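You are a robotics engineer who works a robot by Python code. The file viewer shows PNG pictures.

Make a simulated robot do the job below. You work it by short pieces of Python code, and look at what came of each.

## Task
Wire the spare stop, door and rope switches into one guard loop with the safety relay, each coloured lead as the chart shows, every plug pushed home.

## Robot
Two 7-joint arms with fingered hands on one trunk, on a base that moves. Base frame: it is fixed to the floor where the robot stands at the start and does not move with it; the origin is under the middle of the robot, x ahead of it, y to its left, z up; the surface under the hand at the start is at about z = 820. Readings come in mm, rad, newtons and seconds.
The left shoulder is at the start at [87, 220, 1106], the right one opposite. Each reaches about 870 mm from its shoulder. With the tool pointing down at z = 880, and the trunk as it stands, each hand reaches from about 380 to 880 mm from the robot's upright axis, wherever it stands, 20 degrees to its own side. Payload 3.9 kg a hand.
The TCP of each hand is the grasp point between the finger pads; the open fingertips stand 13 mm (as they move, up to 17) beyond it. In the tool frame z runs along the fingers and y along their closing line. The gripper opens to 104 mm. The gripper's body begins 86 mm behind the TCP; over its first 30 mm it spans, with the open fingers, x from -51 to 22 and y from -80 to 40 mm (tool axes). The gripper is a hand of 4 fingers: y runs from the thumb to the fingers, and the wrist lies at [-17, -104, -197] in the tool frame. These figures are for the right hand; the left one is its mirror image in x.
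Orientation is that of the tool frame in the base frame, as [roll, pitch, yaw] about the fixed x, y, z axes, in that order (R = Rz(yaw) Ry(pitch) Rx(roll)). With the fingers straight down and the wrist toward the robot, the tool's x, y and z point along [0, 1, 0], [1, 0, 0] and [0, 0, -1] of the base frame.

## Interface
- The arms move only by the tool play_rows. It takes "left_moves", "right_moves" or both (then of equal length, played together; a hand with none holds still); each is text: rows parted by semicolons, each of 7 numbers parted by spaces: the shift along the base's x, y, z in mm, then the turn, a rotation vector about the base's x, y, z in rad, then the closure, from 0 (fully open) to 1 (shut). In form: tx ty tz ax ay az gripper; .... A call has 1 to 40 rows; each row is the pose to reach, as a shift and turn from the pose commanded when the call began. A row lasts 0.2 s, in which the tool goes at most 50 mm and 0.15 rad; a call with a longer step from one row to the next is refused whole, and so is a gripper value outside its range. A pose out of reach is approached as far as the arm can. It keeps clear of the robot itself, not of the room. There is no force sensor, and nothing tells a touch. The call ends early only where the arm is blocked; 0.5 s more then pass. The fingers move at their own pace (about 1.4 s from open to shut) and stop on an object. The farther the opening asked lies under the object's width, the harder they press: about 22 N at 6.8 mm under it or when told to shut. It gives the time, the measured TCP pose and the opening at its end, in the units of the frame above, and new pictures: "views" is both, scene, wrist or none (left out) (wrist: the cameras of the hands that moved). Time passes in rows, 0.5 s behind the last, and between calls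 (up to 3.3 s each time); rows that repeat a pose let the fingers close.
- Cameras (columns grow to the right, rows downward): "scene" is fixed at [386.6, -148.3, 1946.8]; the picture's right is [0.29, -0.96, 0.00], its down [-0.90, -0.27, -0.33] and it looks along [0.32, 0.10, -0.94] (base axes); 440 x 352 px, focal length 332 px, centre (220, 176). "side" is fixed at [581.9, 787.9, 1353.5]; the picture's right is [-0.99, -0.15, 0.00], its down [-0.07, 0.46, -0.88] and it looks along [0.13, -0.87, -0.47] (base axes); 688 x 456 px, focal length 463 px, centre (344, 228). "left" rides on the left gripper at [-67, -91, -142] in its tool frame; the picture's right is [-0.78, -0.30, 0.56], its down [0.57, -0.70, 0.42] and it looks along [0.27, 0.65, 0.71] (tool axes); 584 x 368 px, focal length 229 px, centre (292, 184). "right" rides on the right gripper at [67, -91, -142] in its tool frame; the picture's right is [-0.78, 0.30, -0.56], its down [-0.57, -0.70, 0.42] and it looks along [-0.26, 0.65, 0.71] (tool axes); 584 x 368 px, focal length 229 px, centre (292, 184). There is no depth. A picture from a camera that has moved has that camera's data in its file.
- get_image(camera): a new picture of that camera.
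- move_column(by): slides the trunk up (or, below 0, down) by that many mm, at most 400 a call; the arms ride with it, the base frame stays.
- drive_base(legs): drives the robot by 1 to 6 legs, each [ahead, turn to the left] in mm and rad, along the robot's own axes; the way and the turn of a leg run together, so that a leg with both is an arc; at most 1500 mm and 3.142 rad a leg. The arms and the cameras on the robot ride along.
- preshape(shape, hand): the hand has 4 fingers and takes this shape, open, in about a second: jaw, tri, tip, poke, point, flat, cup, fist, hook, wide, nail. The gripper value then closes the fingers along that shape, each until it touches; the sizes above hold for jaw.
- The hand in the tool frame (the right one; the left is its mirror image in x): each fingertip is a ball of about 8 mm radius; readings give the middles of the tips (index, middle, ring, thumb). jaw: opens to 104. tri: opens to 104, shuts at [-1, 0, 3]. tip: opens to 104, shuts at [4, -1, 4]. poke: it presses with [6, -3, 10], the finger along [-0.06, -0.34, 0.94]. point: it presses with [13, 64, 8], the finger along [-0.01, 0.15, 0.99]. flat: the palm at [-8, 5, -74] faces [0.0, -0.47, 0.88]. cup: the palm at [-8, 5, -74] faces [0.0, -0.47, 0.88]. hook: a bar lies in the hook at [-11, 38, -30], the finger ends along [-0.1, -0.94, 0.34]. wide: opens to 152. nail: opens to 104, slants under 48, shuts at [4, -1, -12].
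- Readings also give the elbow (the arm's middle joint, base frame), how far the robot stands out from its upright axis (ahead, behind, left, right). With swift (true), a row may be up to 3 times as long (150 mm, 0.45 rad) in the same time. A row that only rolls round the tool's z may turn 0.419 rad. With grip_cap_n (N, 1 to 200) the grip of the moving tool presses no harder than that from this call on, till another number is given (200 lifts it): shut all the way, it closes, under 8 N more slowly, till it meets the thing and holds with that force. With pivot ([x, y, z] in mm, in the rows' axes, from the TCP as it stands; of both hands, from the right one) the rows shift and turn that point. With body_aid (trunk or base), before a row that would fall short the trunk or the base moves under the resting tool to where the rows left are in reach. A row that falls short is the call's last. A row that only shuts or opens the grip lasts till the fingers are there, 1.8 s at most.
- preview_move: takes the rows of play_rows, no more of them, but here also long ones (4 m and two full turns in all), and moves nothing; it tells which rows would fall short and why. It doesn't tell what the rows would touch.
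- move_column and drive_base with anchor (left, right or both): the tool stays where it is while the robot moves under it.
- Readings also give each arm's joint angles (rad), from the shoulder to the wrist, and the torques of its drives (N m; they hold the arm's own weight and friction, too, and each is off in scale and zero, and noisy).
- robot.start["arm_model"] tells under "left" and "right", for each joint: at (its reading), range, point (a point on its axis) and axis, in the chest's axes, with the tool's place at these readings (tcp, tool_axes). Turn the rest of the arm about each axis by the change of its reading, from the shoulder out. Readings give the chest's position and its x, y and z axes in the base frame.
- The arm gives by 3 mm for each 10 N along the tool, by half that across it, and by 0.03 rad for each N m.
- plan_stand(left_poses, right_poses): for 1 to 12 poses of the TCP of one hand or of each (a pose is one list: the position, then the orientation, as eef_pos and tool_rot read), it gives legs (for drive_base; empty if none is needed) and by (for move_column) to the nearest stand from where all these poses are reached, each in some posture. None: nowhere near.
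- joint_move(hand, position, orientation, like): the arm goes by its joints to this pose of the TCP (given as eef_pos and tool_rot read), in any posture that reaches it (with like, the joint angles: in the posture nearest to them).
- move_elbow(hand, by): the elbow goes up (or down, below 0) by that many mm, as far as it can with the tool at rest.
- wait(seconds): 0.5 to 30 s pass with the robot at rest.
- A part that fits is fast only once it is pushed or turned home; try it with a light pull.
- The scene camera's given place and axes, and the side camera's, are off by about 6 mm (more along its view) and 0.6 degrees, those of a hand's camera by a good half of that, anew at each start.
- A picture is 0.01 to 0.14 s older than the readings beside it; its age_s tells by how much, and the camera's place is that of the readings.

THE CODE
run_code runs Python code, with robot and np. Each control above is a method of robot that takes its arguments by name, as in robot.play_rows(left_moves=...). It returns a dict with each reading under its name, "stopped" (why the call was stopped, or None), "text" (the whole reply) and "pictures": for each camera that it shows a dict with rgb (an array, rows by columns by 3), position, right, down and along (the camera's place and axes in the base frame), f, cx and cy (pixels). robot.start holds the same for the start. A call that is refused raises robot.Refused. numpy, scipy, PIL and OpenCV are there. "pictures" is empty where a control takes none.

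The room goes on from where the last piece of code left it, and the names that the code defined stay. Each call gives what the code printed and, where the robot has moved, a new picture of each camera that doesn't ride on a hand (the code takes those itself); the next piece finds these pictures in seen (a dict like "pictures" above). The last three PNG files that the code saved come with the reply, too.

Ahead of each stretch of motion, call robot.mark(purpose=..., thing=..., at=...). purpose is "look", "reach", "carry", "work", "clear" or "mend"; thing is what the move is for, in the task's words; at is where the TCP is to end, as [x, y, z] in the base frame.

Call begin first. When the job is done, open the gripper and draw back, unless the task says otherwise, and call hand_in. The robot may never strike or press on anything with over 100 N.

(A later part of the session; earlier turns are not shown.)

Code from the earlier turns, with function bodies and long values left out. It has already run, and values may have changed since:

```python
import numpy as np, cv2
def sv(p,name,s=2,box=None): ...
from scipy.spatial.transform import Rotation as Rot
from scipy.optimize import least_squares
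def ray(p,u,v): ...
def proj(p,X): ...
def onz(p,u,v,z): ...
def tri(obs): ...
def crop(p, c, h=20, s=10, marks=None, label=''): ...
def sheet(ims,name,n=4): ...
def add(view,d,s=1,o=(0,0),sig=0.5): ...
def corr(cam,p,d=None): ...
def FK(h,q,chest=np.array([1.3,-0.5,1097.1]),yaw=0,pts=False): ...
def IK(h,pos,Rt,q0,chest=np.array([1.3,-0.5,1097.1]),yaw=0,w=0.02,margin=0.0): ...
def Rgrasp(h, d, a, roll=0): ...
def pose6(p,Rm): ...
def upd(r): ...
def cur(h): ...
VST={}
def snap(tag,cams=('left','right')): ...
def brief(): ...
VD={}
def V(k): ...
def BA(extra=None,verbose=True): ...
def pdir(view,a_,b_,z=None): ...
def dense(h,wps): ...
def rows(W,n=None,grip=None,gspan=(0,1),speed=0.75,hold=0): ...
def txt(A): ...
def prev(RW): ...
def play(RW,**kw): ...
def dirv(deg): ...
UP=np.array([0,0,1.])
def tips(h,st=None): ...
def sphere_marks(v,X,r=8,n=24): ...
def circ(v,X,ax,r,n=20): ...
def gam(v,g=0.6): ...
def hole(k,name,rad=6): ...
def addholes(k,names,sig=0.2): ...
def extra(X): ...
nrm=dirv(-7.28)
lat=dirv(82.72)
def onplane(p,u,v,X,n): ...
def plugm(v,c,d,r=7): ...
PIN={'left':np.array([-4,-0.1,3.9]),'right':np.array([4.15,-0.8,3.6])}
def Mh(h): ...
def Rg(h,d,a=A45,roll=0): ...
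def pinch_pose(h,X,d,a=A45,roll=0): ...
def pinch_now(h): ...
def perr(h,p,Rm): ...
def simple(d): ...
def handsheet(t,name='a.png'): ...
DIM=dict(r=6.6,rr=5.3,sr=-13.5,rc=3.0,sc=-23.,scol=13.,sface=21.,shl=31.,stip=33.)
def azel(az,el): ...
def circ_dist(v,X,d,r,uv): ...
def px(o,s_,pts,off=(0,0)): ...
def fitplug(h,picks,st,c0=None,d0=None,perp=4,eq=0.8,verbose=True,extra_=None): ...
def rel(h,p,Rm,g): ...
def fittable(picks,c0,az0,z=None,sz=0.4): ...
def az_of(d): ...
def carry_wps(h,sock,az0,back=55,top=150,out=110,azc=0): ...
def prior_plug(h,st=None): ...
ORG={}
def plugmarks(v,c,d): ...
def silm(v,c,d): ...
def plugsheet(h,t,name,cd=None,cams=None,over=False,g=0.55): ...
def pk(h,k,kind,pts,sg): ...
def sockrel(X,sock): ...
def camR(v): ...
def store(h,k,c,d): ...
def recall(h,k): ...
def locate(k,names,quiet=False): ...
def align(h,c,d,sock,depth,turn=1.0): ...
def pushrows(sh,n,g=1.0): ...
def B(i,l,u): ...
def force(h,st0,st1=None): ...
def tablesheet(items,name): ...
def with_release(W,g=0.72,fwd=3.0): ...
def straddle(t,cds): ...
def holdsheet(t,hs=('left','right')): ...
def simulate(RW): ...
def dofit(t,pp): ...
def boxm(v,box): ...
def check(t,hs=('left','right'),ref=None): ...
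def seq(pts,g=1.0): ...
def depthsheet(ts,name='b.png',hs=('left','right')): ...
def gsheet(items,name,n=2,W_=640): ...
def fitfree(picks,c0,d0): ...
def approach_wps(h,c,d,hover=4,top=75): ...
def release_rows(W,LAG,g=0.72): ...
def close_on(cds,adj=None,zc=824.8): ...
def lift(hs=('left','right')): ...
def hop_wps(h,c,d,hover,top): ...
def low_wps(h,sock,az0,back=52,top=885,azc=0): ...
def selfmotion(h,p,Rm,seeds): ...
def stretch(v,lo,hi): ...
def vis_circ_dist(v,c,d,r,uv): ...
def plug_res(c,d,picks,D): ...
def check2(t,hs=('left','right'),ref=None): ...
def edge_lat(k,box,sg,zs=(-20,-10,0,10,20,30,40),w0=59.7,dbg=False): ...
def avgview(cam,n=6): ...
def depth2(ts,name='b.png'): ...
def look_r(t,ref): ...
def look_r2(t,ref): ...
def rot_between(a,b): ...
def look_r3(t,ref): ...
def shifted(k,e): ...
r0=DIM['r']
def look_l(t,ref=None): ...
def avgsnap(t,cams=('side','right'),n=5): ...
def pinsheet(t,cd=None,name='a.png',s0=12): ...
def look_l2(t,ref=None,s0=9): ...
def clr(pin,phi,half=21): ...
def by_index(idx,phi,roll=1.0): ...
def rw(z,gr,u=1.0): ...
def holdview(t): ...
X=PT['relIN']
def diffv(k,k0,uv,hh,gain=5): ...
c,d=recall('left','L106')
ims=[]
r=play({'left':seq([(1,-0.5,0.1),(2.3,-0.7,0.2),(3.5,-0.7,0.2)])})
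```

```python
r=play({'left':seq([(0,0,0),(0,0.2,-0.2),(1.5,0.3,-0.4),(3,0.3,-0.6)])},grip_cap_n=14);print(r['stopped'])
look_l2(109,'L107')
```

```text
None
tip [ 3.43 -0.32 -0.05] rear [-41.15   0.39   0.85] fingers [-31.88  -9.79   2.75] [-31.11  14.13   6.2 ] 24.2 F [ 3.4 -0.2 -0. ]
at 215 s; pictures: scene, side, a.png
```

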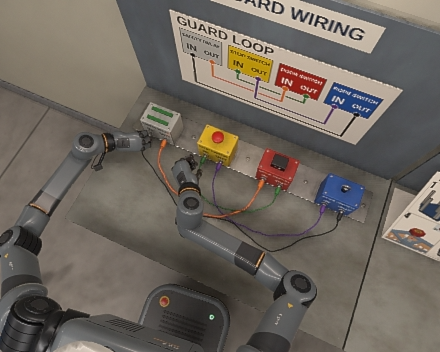

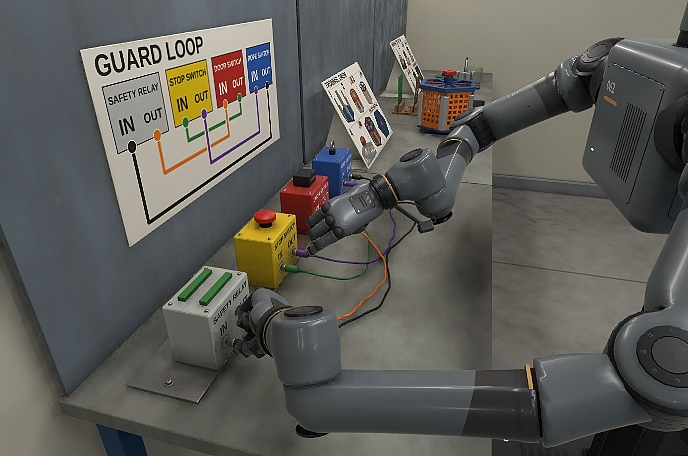

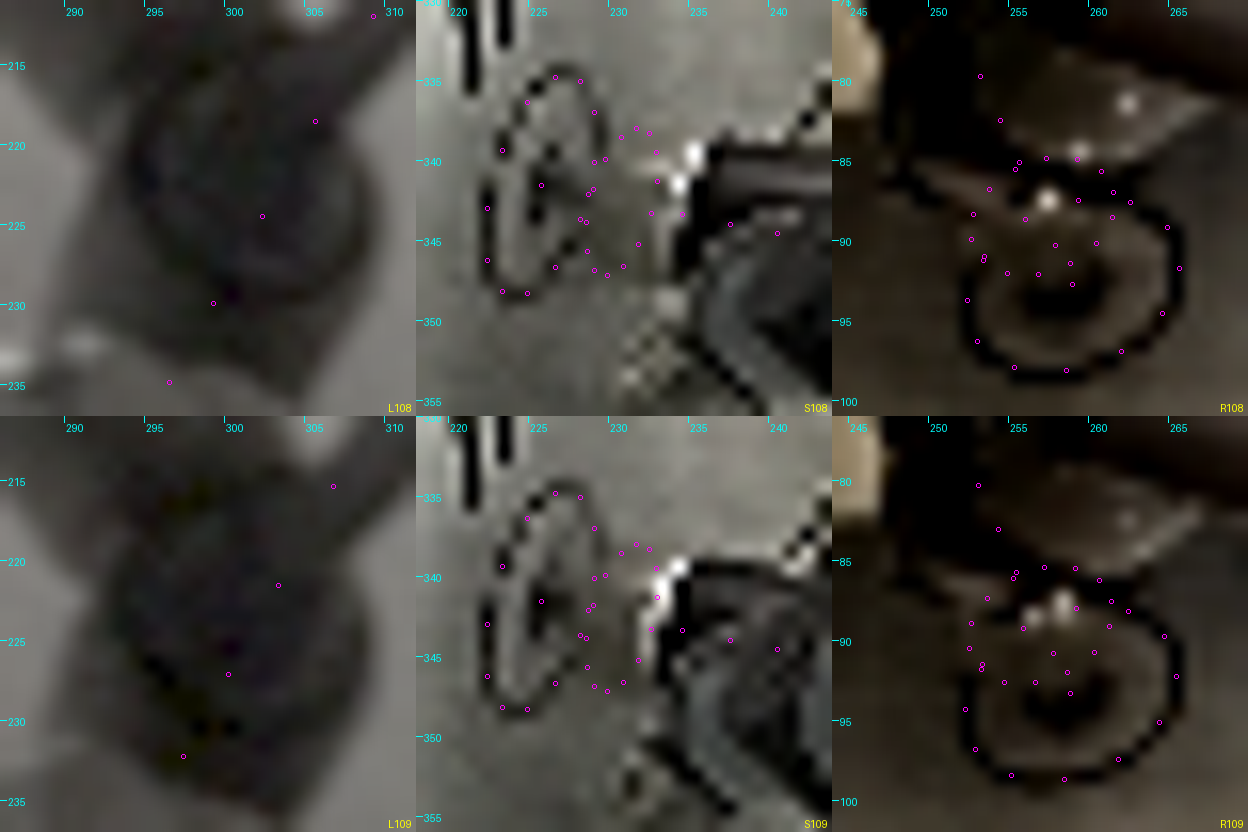

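```python
r=play({'left':seq([(1.5,0,-0.3),(3,0,-0.6)])});print(r['stopped'])
look_l2(110,'L107')
```

```text
None
tip [ 4.47  0.37 -1.96] rear [-40.11   1.04  -1.1 ] fingers [-30.35 -10.91   1.77] [-28.71  12.66   4.75] 23.8 F [ 5.5 -0.6 -0.3]
at 216 s; pictures: scene, side, a.png
```

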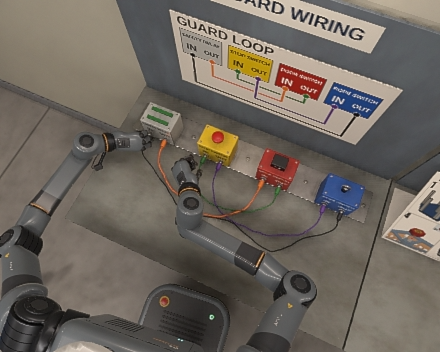

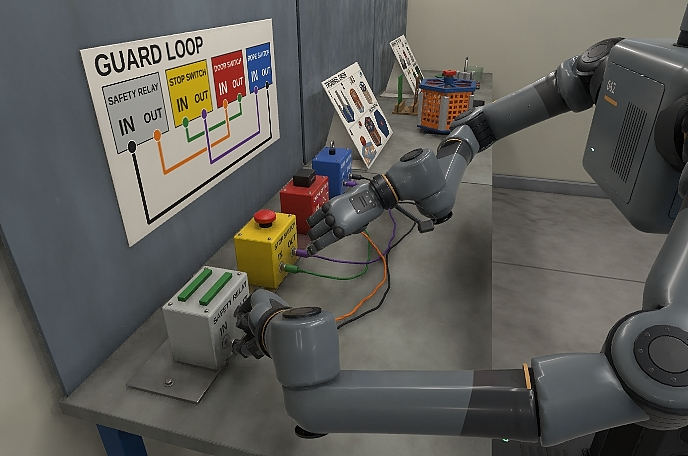

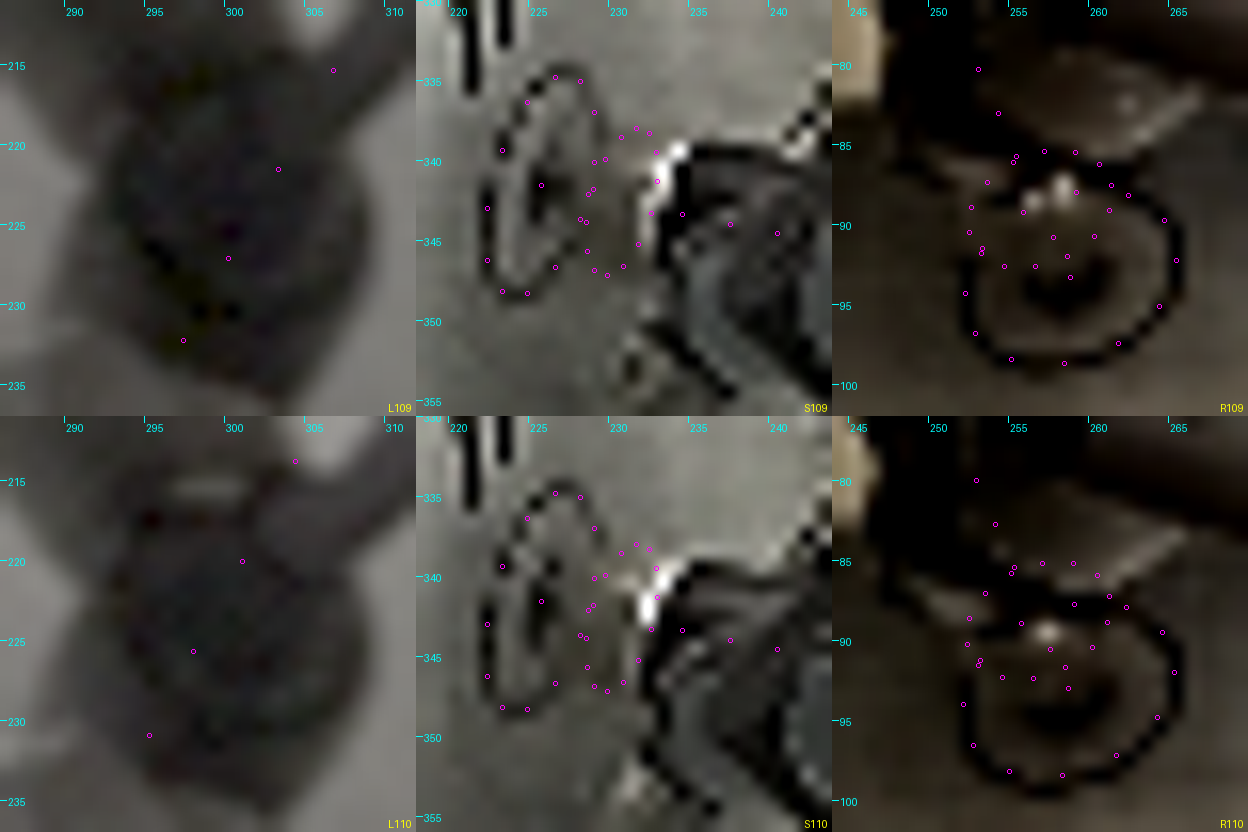

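```python
r=play({'left':seq([(1.2,-0.2,-0.1),(2.2,-0.4,-0.2)])});print(r['stopped'])
look_l2(111,'L107')
```

```text
None
tip [ 6.12  0.46 -1.65] rear [-38.47   1.15  -0.78] fingers [-29.29 -12.06   2.76] [-27.71  12.6    5.51] 24.9 F [10.4 -1.2 -1.6]
at 216 s; pictures: scene, side, a.png
```

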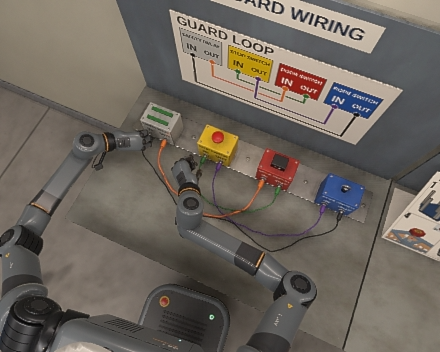

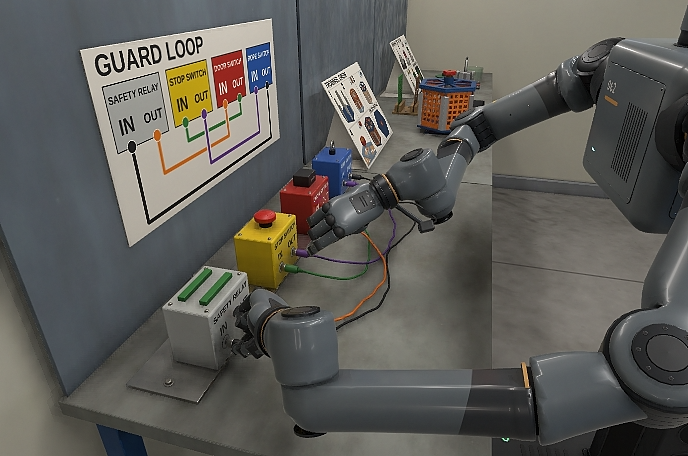

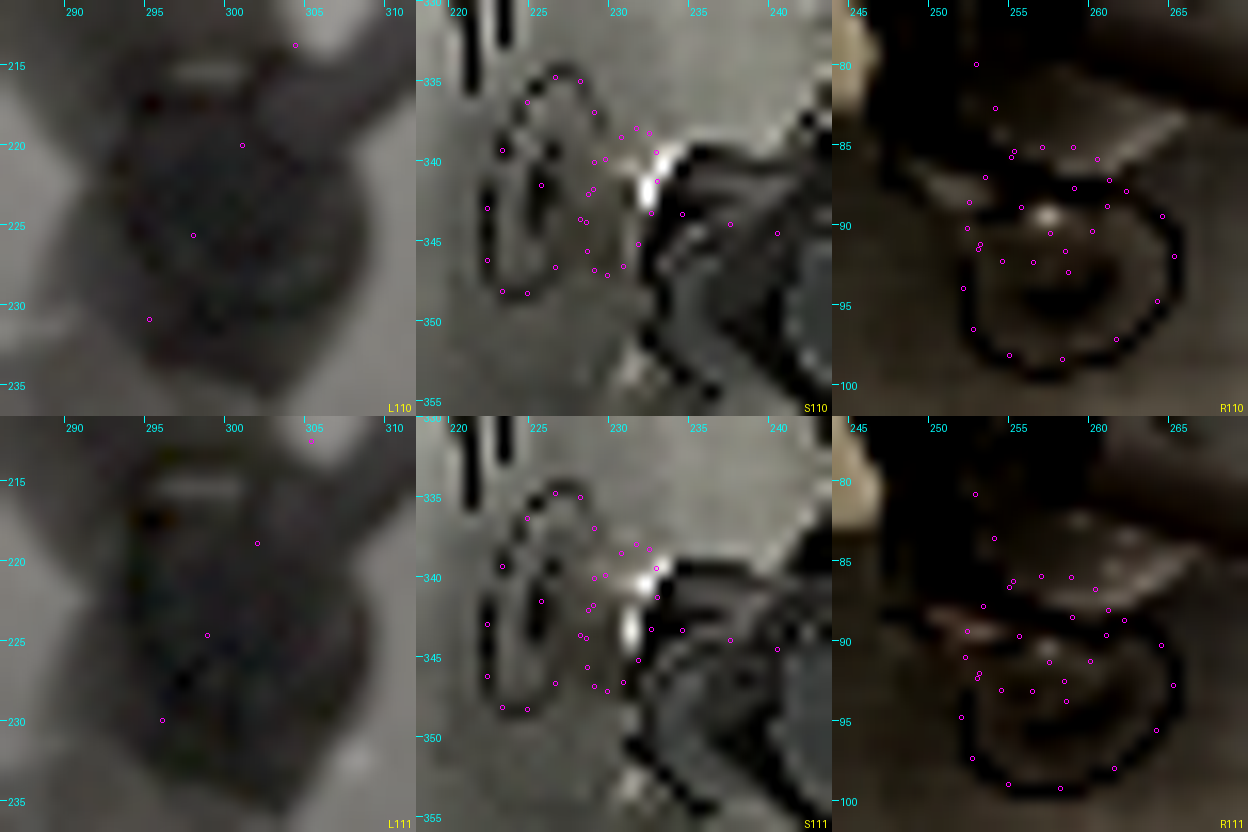

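```python
A=np.vstack([seq([(-2.5,0,0),(-4.8,0,0)]),seq([(-4.8,0,0)],0.76)])
r=play({'left':A});print(r['stopped'])
look_l2(112,'L107')
v=V('L112');sheet([crop(gam(v,.5),(299,224),26,12,None,'L112'),crop(gam(V('R112'),.6),proj(V('R112'),X-22*nrm),26,12,None,'R112')],'b.png',2)
```

```text
None
tip [ 6.81 -0.45 -1.68] rear [-37.78   0.28  -0.85] fingers [-27.15 -20.92   2.74] [-29.65  20.07   0.89] 41.1 F [-0.5  0.2 -0.1]
at 218 s; pictures: scene, side, a.png, b.png
```

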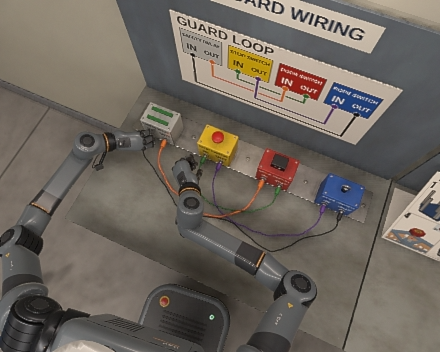

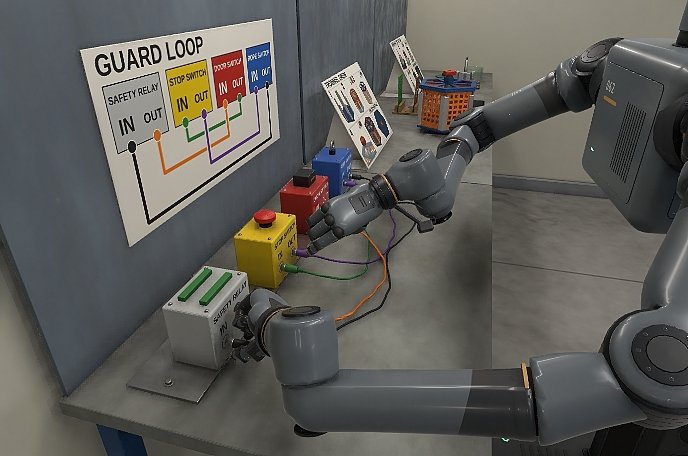

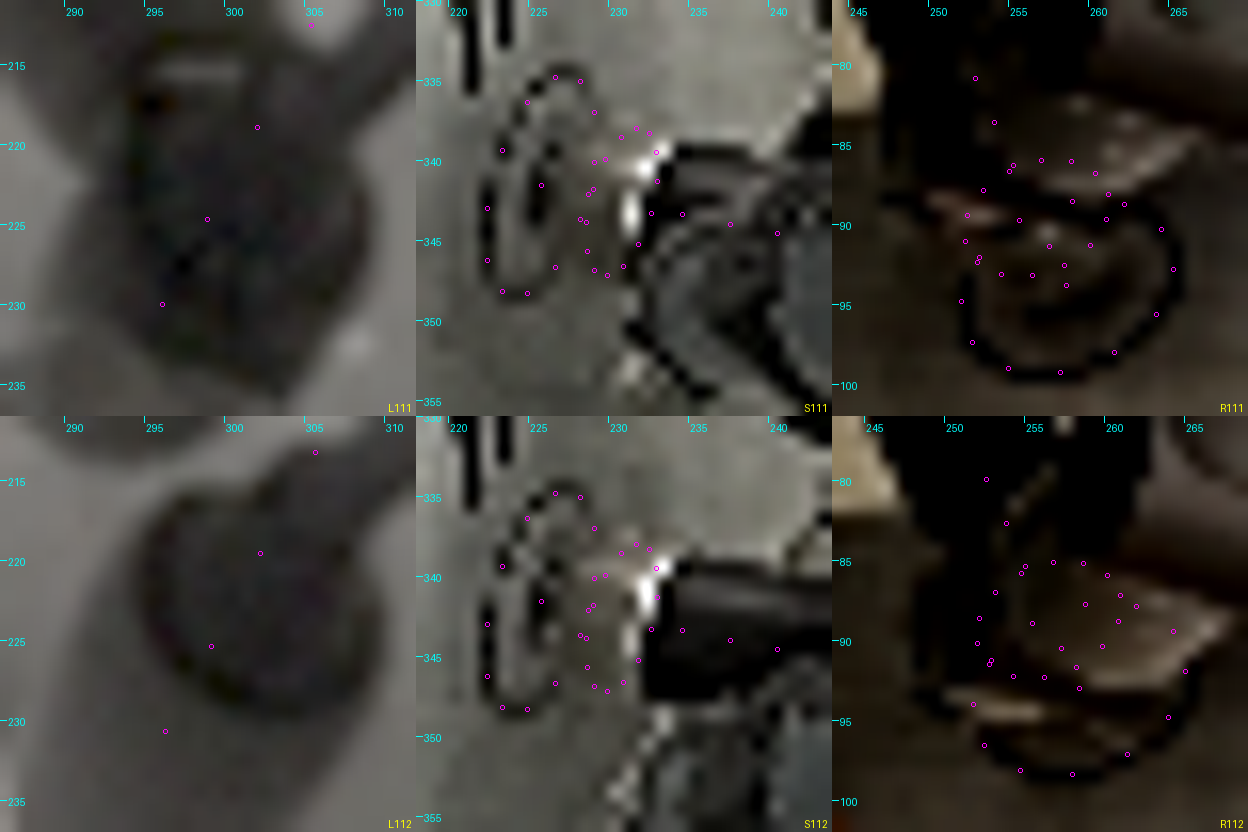

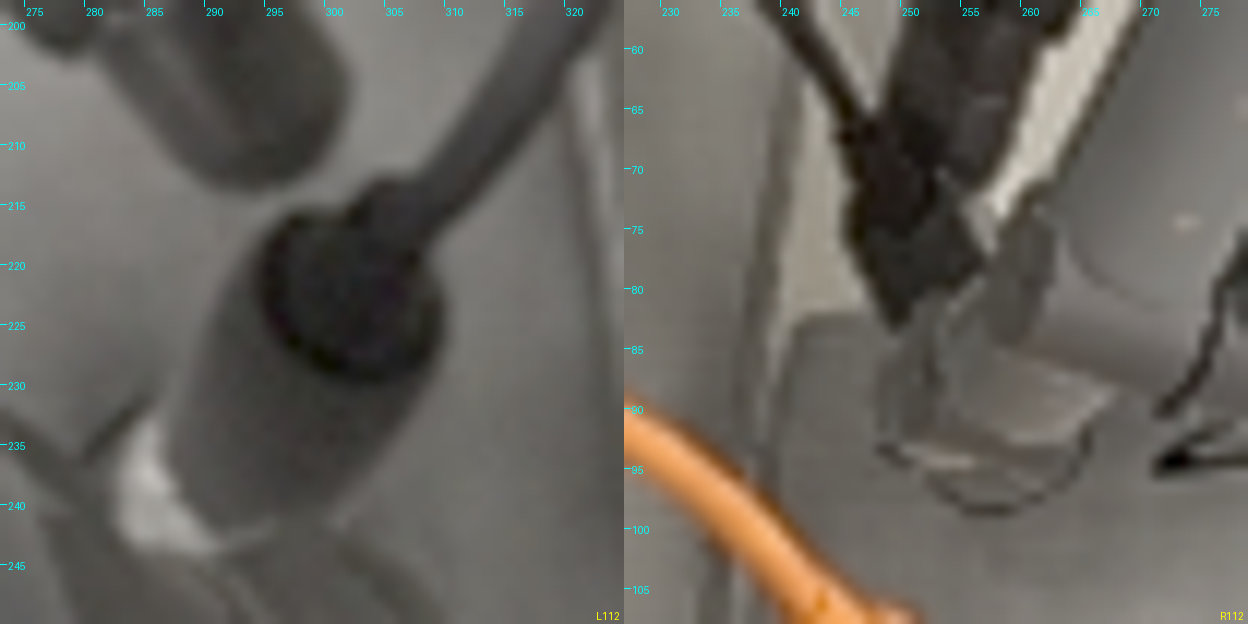

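```python
ORG[('p','L112')]=((273,198),12,(0,0))
uv=proj(V('R112'),X-22*nrm);ORG[('p','R112')]=((int(round(uv[0]))-26,int(round(uv[1]))-26),12,(624,0))
uv=proj(V('S112'),X-9*nrm);ORG[('p','S112')]=((int(round(uv[0]))-13,int(round(uv[1]))-13),16,(416,416))
DIM['r']=6.9
picks=[pk('p','L112','ring',[(258,265),(275,335),(330,375),(390,380),(430,345),(295,212)],.8),
pk('p','L112','sil',[(215,285),(185,360),(167,420),(435,380),(395,445),(345,500)],.5),pk('p','L112','col',[(170,470),(200,515),(240,535)],.7),
pk('p','S112','sil',[(700,566),(760,576),(660,700),(700,706)],.5),pk('p','S112','col',[(672,580),(655,625),(642,680)],.5),
pk('p','R112','sil',[(845,215),(870,280),(893,325),(945,195),(982,262)],.6)]
def fh(x):
    c=x[:3];d=azel(x[3],x[4]);tp=sockrel(c+31.6*d,'relIN')
    return np.array(plug_res(c,d,picks,DIM)+[tp[1]/.5,tp[2]/.5])
s=least_squares(fh,np.r_[X-27*nrm,np.radians(-7.3),0],loss='soft_l1');c=s.x[:3];d=azel(*s.x[3:])
print(np.degrees(s.x[3:]),'c',sockrel(c,'relIN'),'tip',sockrel(c+31.6*d,'relIN'),s.fun.round(1))
cH,dH=c,d
v=V('L112');c5,d5=recall('left','L112');print('as held before:',sockrel(c5,'relIN'),'now',sockrel(c,'relIN'))
print('pinch',sockrel(pinch_now('left'),'relIN'))
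sheet([crop(gam(v,.5),(299,224),26,12,plugmarks(v,c,d),'L112'),crop(gam(V('R112'),.6),proj(V('R112'),X-22*nrm),26,12,plugmarks(V('R112'),c,d),'R112')],'b.png',2)
DIM['r']=r0
for t in (105,106,107,108,109,110,111,112):
    st=VST['L%d'%t];p=np.array(st['left_eef_pos']);Rm=Rot.from_euler('xyz',st['left_tool_rot']).as_matrix();i_,t_=tips('left',st)
    print(t,sockrel(p+Rm@PIN['left'],'relIN').round(1),sockrel((i_+t_)/2,'relIN').round(1))
```

```text
[-10.78  -0.85] c [-28.27   1.92   0.36] tip [ 3.27 -0.01 -0.11] [ 0.8  0.3  0.2  0.8  0.6  1.1  1.5  0.4 -1.5  0.4  1.3 -0.1  0.2  0.5  0.4 -0.1  0.4 -1.2 -1.7 -0.1 -0.8 -0.2  0.2  0.5 -0.1 -2.9 -1.4 -0.  -0.2]
as held before: [-24.78   0.07  -1.09] now [-28.27   1.92   0.36]
pinch [-27.63  -1.32   1.33]
105 [-46.2   3.9   0.6] [-46.8   4.6   1.7]
106 [-36.6  -2.8   5.2] [-37.2  -2.    6.3]
107 [-35.5   1.8   3.7] [-36.1   2.5   4.8]
108 [-33.   -1.4   2.6] [-33.6  -0.6   3.7]
109 [-31.2   0.8   3.2] [-31.5   2.2   4.5]
110 [-29.7  -0.4   2.2] [-29.5   0.9   3.3]
111 [-28.2  -0.9   1.9] [-28.5   0.3   4.1]
112 [-27.6  -1.3   1.3] [-28.4  -0.4   1.8]
at 218 s; pictures: b.png
```

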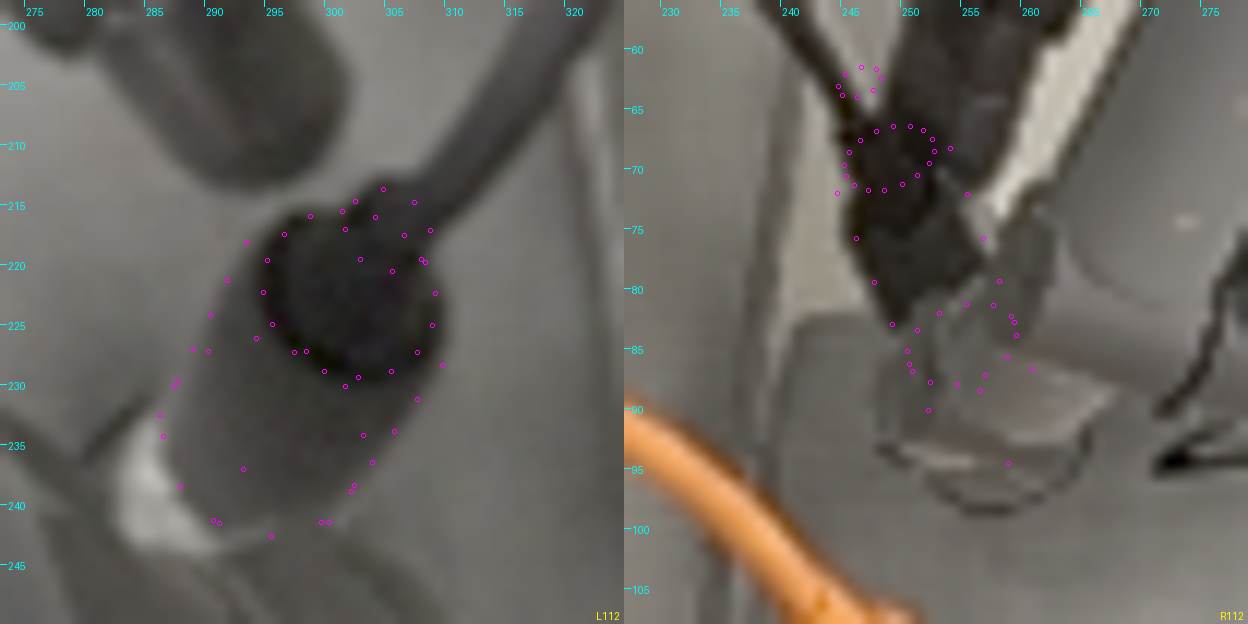

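```python
robot.mark(purpose='reach',thing='black lead, left plug',at=[float(x) for x in cur('left')[0]+B(-4,0.3,-2.2)])
A=np.vstack([seq([(-2.5,0.2,-1.4),(-4,0.3,-2.2)],0.76),seq([(-4,0.3,-2.2)],1)])
r=play({'left':A},grip_cap_n=7);print(r['stopped'])
look_l2(113,'L112')
v=V('L113');print('pinch',sockrel(pinch_now('left'),'relIN'))
sheet([crop(gam(v,.5),(299,224),26,12,None,'L113'),crop(gam(V('R113'),.6),proj(V('R113'),X-22*nrm),26,12,None,'R113')],'b.png',2)
```

```text
None
tip [ 2.36 -2.19 -3.81] rear [-42.23  -1.5   -2.96] fingers [-33.93 -12.97  -1.48] [-35.07  13.84   0.6 ] 26.9 F [-0.1  0.6  0.4]
pinch [-33.34  -0.84  -0.87]
at 220 s; pictures: scene, side, a.png, b.png
```

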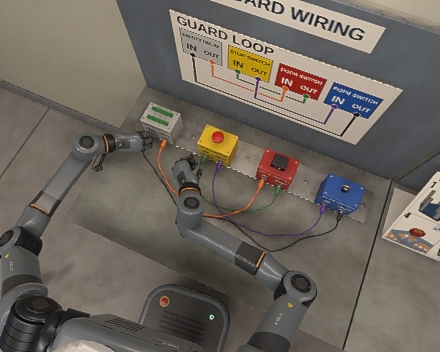

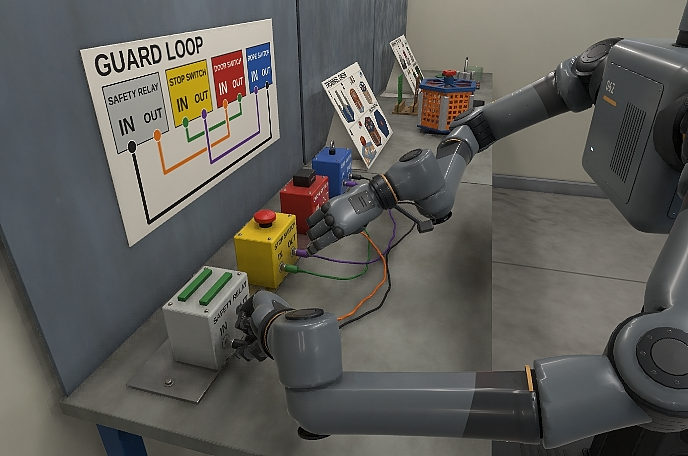

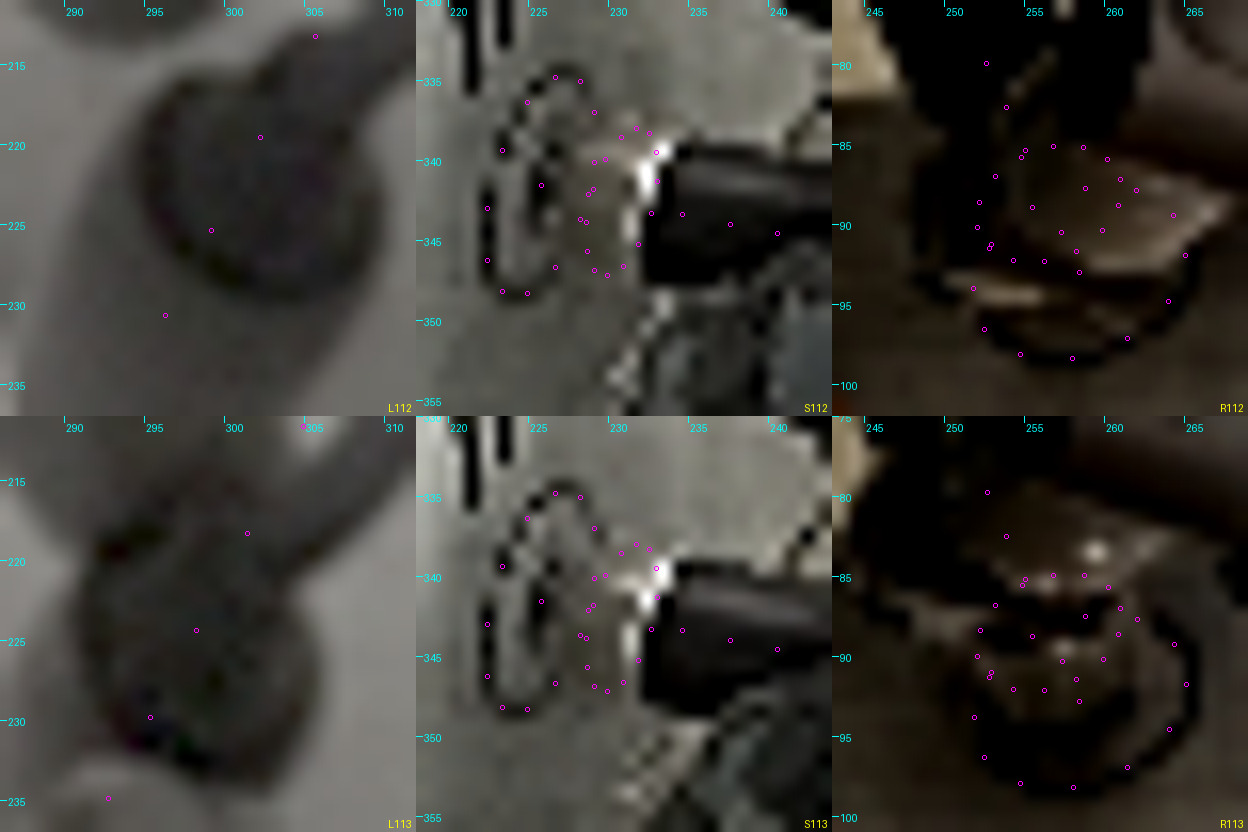

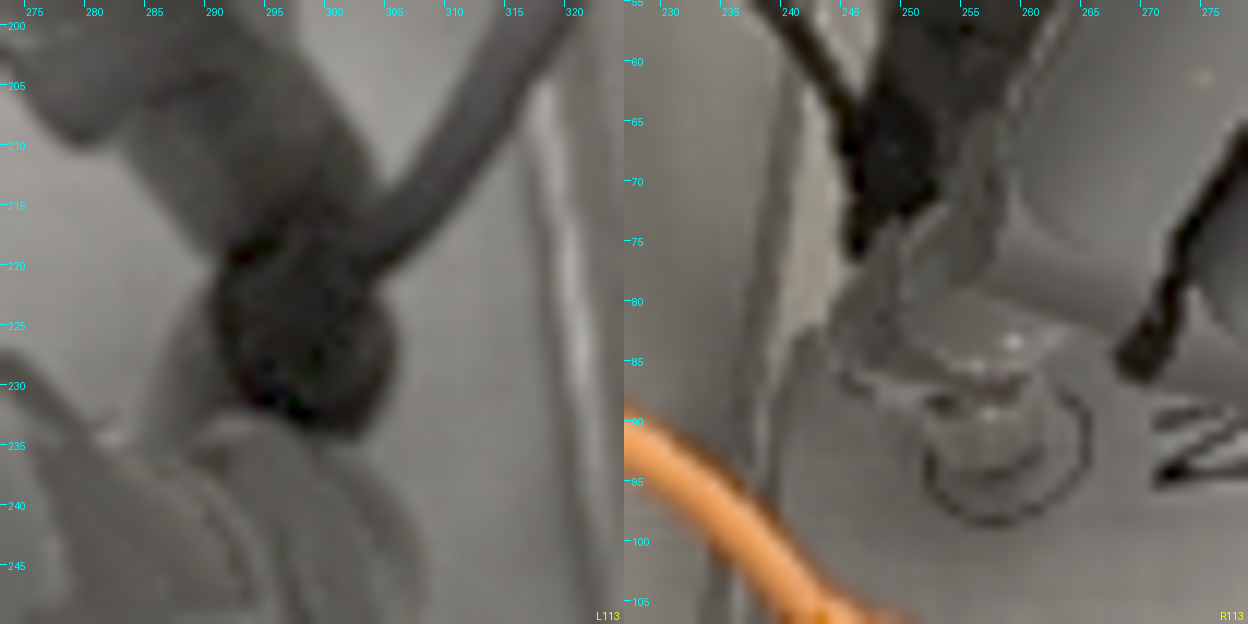

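```python
v=V('L113');P0=cH-13*dH
print([ (proj(v,P0+e)-proj(v,P0)).round(2) for e in (nrm,lat,UP)])
ORG[('p','L113')]=((273,198),12,(0,0))
uv=proj(V('R113'),X-22*nrm);ORG[('p','R113')]=((int(round(uv[0]))-26,int(round(uv[1]))-26),12,(624,0))
uv=proj(V('S113'),X-9*nrm);ORG[('p','S113')]=((int(round(uv[0]))-13,int(round(uv[1]))-13),16,(416,416))
DIM['r']=6.9
picks=[pk('p','L113','ring',[(215,300),(228,370),(270,412),(330,425),(380,390),(250,240)],.8),
pk('p','L113','sil',[(200,300),(165,360),(142,425),(392,370),(365,425)],.5),
pk('p','S113','sil',[(700,566),(760,574),(660,706),(700,714)],.5),pk('p','S113','col',[(672,580),(655,625),(642,680)],.5),
pk('p','R113','sil',[(845,235),(853,258)],.6)]
s=least_squares(fh,np.r_[X-27*nrm,np.radians(-7.3),0],loss='soft_l1');c=s.x[:3];d=azel(*s.x[3:])
i_,t_=tips('left');m=(i_+t_)/2
print(np.degrees(s.x[3:]),'c',sockrel(c,'relIN'),'tip',sockrel(c+31.6*d,'relIN'),s.fun.round(1),'s',(m-c)@d,'off',(m-c)-d*((m-c)@d))
avgsnap(113,n=6)
vR=V('R113');vS=V('S113')
sheet([crop(stretch(vR,10,110),proj(vR,X-26*nrm),20,16,plugmarks(vR,c,d),'R113'),crop(stretch(vS,0,110),proj(vS,X-26*nrm),20,16,plugmarks(vS,c,d),'S113'),crop(stretch(vR,10,110),proj(vR,X-26*nrm),20,16,None,'R113'),crop(gam(v,.5),(299,224),20,16,plugmarks(v,c,d),'L113')],'b.png',2)
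DIM['r']=r0
```

```text
[array([-0.31,  0.57]), array([0.11, 1.28]), array([-1.34, -0.04])]
[-8.98 -1.11] c [-28.15   1.01   0.28] tip [ 3.43  0.07 -0.33] [ 0.4 -0.   0.6  1.4  1.2  2.1 -1.4 -0.1 -0.9 -2.5 -1.6 -0.5  0.1 -0.1 -0.2 -0.1 -0.6  0.3  0.3  0.5  0.1 -0.7] s -6.312931180182633 off [-0.13 -0.75 -0.85]
at 220 s; pictures: b.png
```

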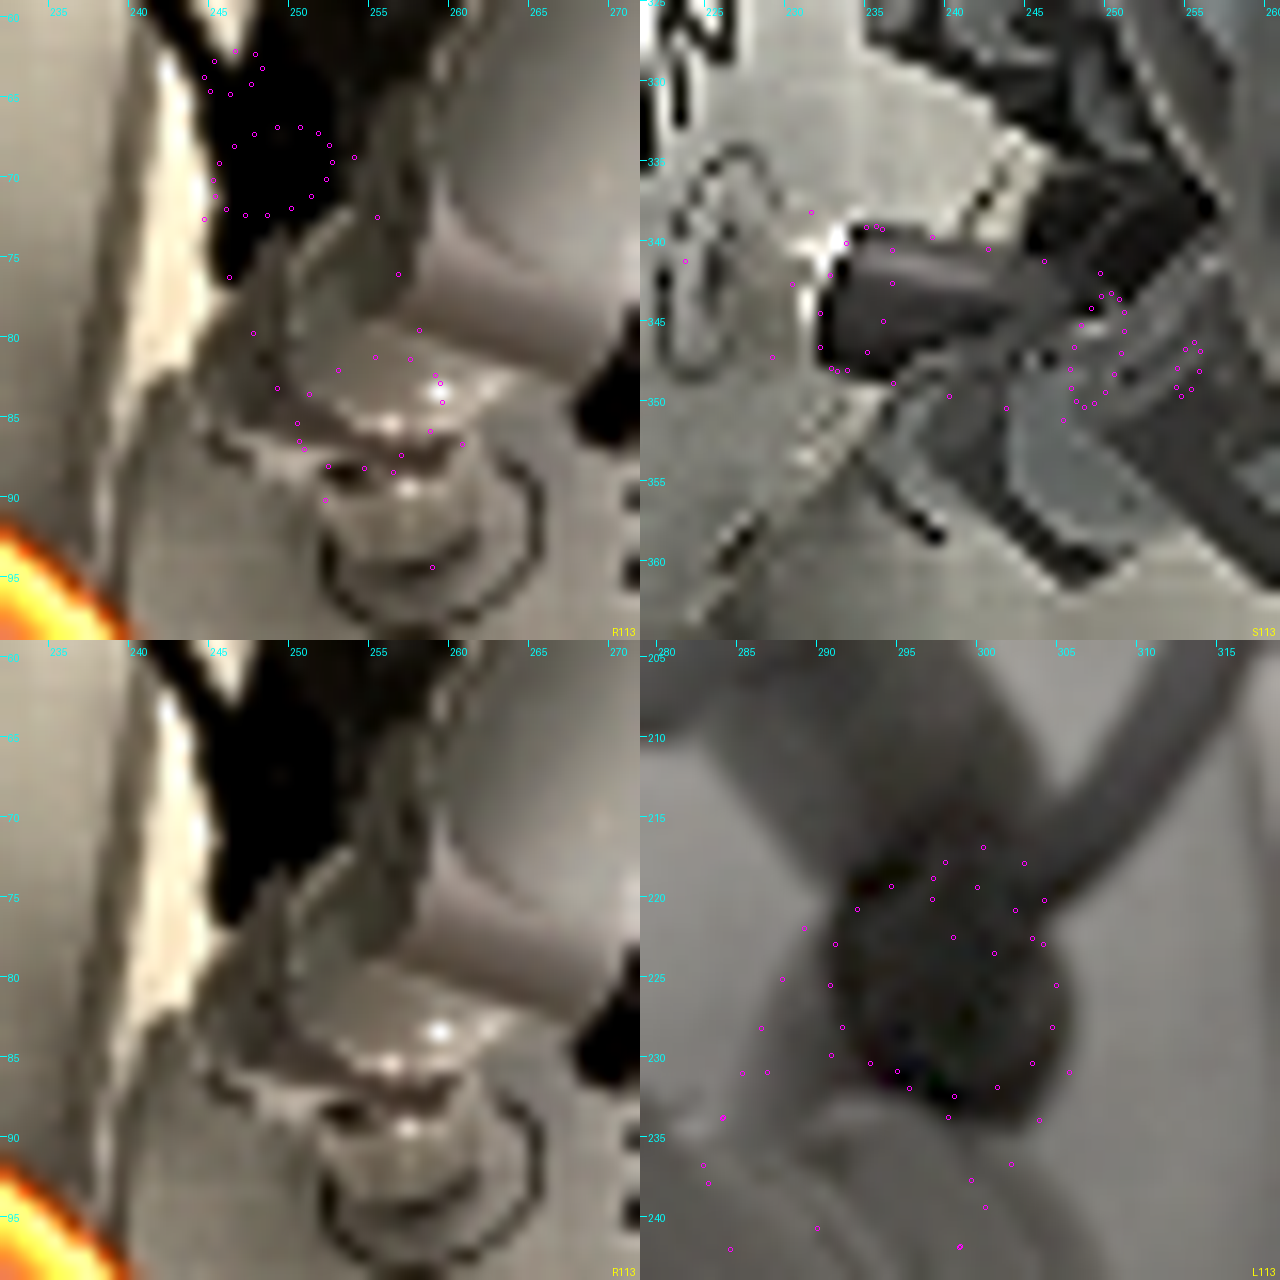

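```python
ims=[]
c105,d105=recall('left','L105')
for t,(cc,dd) in((105,(c105,d105)),(113,(c,d))):
    v=V('R%d'%t);i_,t_=tips('left',VST['L%d'%t]);m=(i_+t_)/2;ax=cc+dd*((m-cc)@dd);lv=ax-13.3*lat
    print(t,'index read',proj(v,i_).round(1),'index if level',proj(v,lv).round(1),'tool tips',VST['L%d'%t]['left_fingertips'][0],VST['L%d'%t]['left_fingertips'][3])
    ims.append(crop(stretch(v,15,130),proj(v,lv),13,24,[proj(v,i_),proj(v,lv)]+circ(v,lv,(lv-v['position'])/np.linalg.norm(lv-v['position']),8,24),'R%d'%t))
sheet(ims,'a.png',2)
```

```text
105 index read [247.7  71.7] index if level [245.7  72. ] tool tips [-7.6, 11.6, 3.6] [0.6, -13.0, 1.8]
113 index read [248.5  81.9] index if level [249.8  80.9] tool tips [-8.2, 11.3, 4.2] [-0.1, -14.2, 1.3]
at 220 s; pictures: a.png
```

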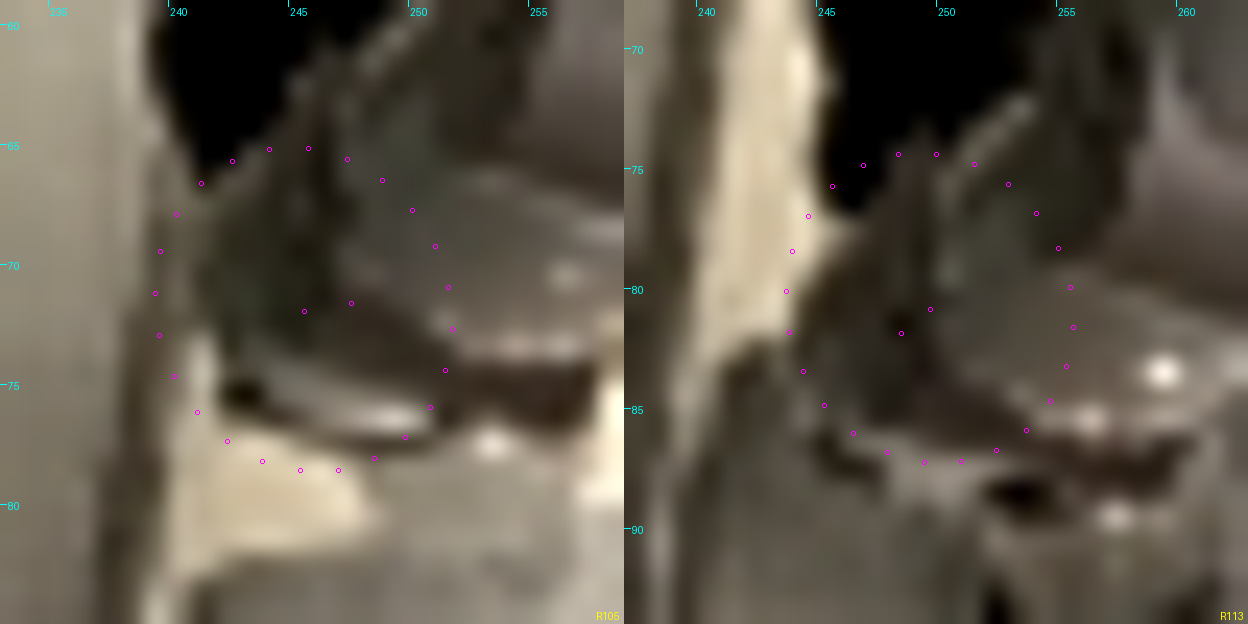

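```python
robot.mark(purpose='work',thing='black lead, left plug into relay IN',at=[float(x) for x in cur('left')[0]+B(7,0,0)])
r=play({'left':seq([(0.3,-0.3,-0.3),(0.8,-0.6,-0.6),(1.5,-0.8,-0.7)])},grip_cap_n=200);print(r['stopped'])
look_l2(114,'L112')
```

```text
None
tip [ 1.67 -0.6  -3.61] rear [-42.92  -0.01  -2.76] fingers [-35.02 -11.41  -1.8 ] [-33.72  12.99  -0.09] 24.5 F [ 1.7 -1.6  0. ]
at 221 s; pictures: scene, side, a.png
```

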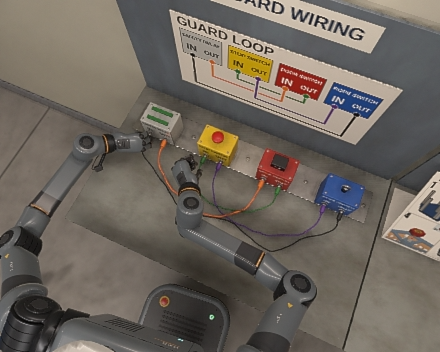

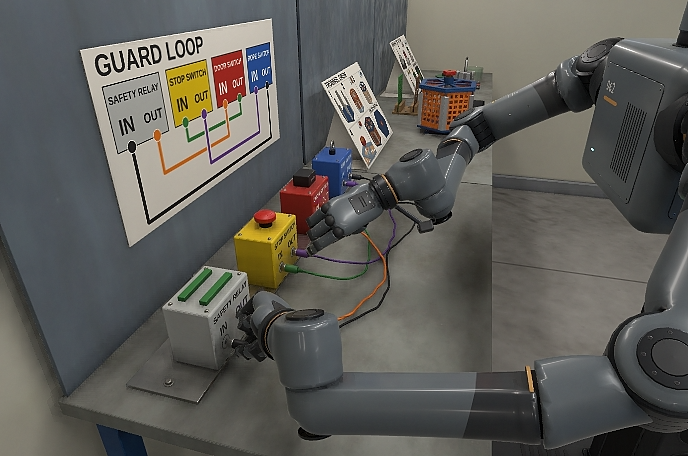

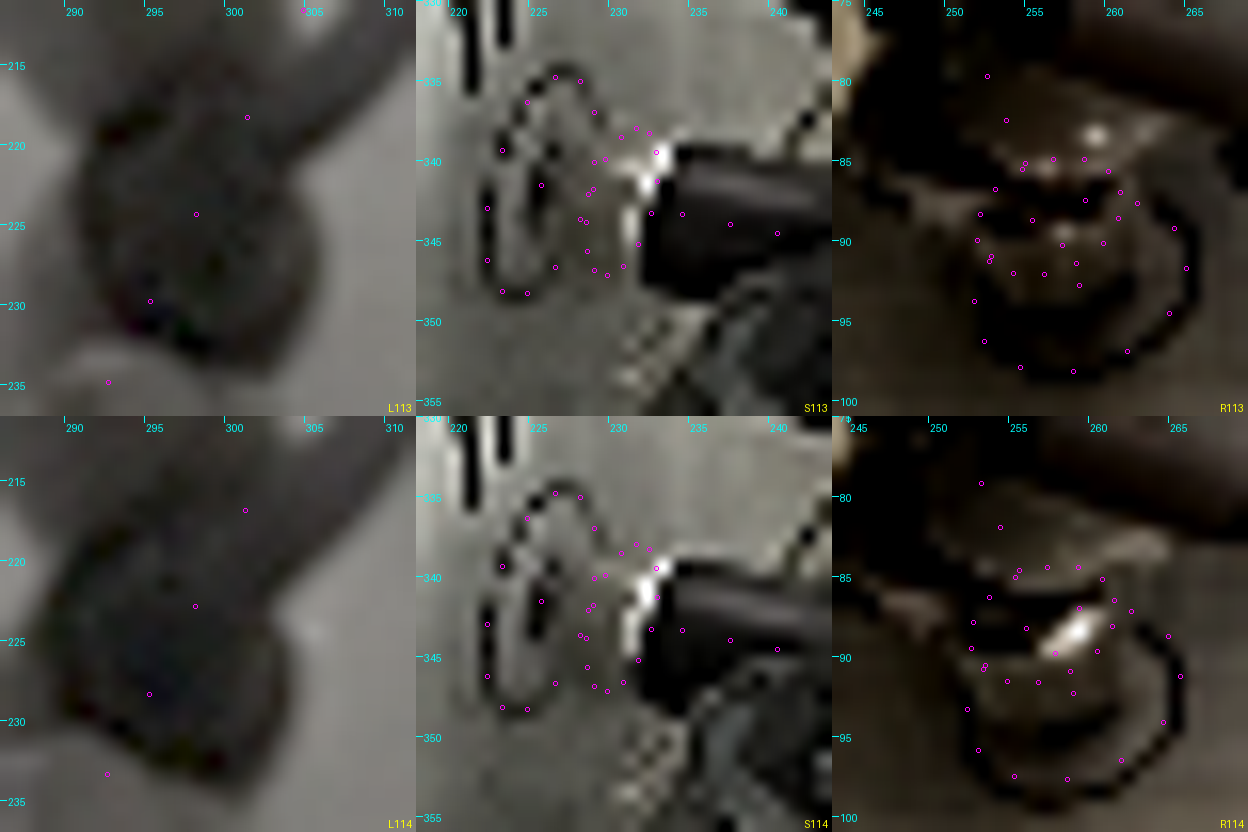

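```python
r=play({'left':seq([(2,-0.3,0.1),(4.5,-0.6,0.2),(7,-0.8,0.3),(8.5,-0.8,0.3)])});print(r['stopped'])
look_l2(115,'L112')
```

```text
None
tip [ 5.57 -2.92 -3.62] rear [-39.01  -2.31  -2.6 ] fingers [-29.79 -13.16  -1.18] [-28.55  11.3    0.41] 24.5 F [11.2 -3.3 -0.8]
at 222 s; pictures: scene, side, a.png
```

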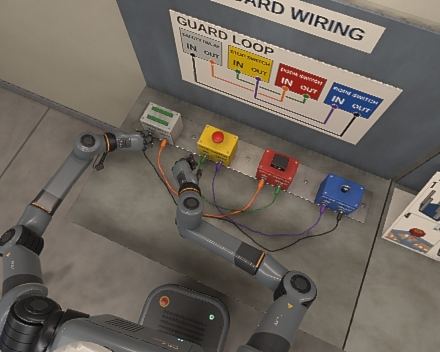

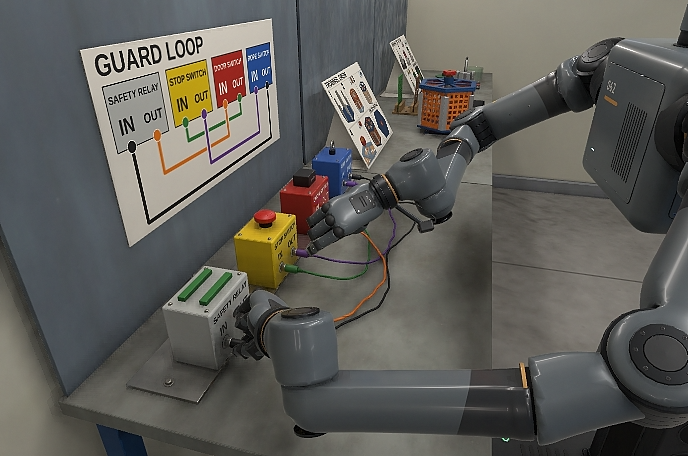

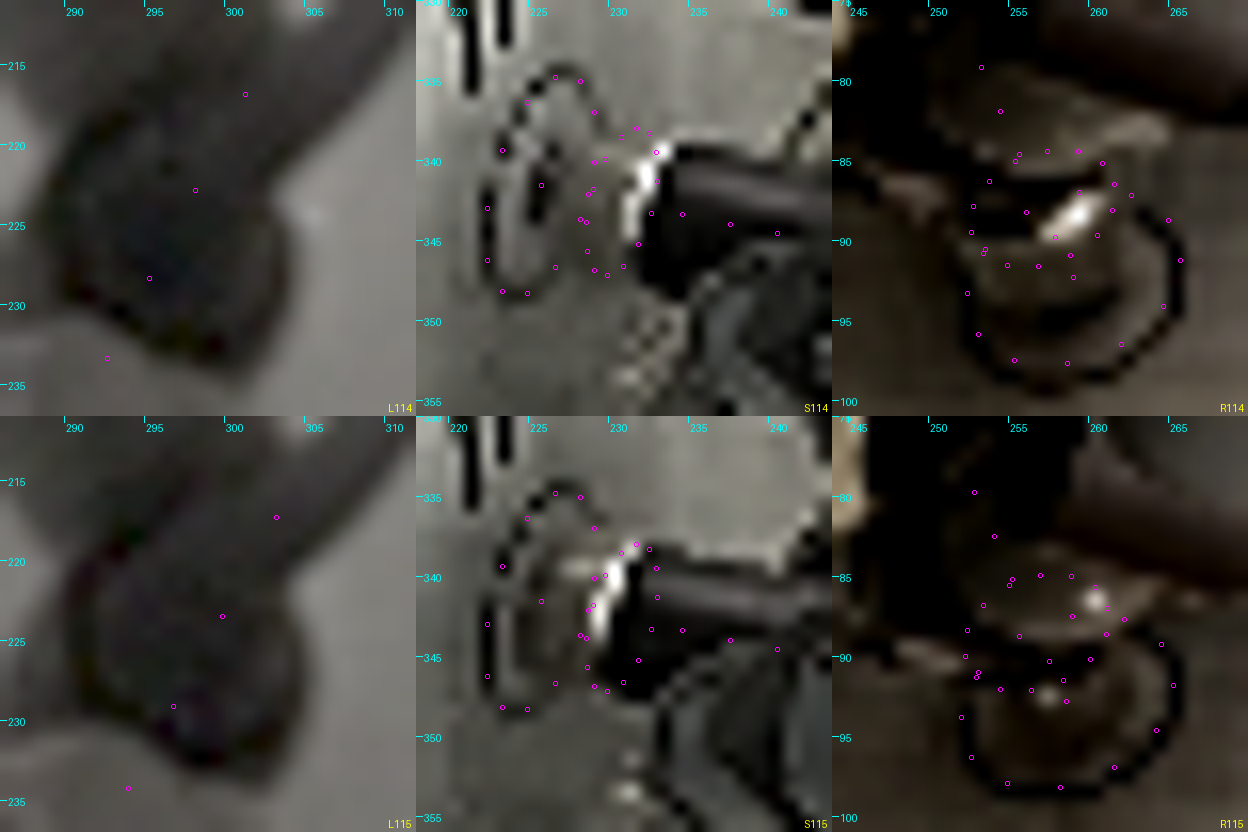

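```python
r=play({'left':seq([(2,0.2,0),(4,0.3,0),(5,0.3,0)])});print(r['stopped'])
look_l2(116,'L112')
```

```text
None
tip [ 8.43 -1.37 -3.02] rear [-36.14  -0.53  -1.95] fingers [-27.82 -12.15  -0.95] [-26.35  12.71   0.4 ] 24.9 F [17.5 -1.4 -1. ]
at 223 s; pictures: scene, side, a.png
```

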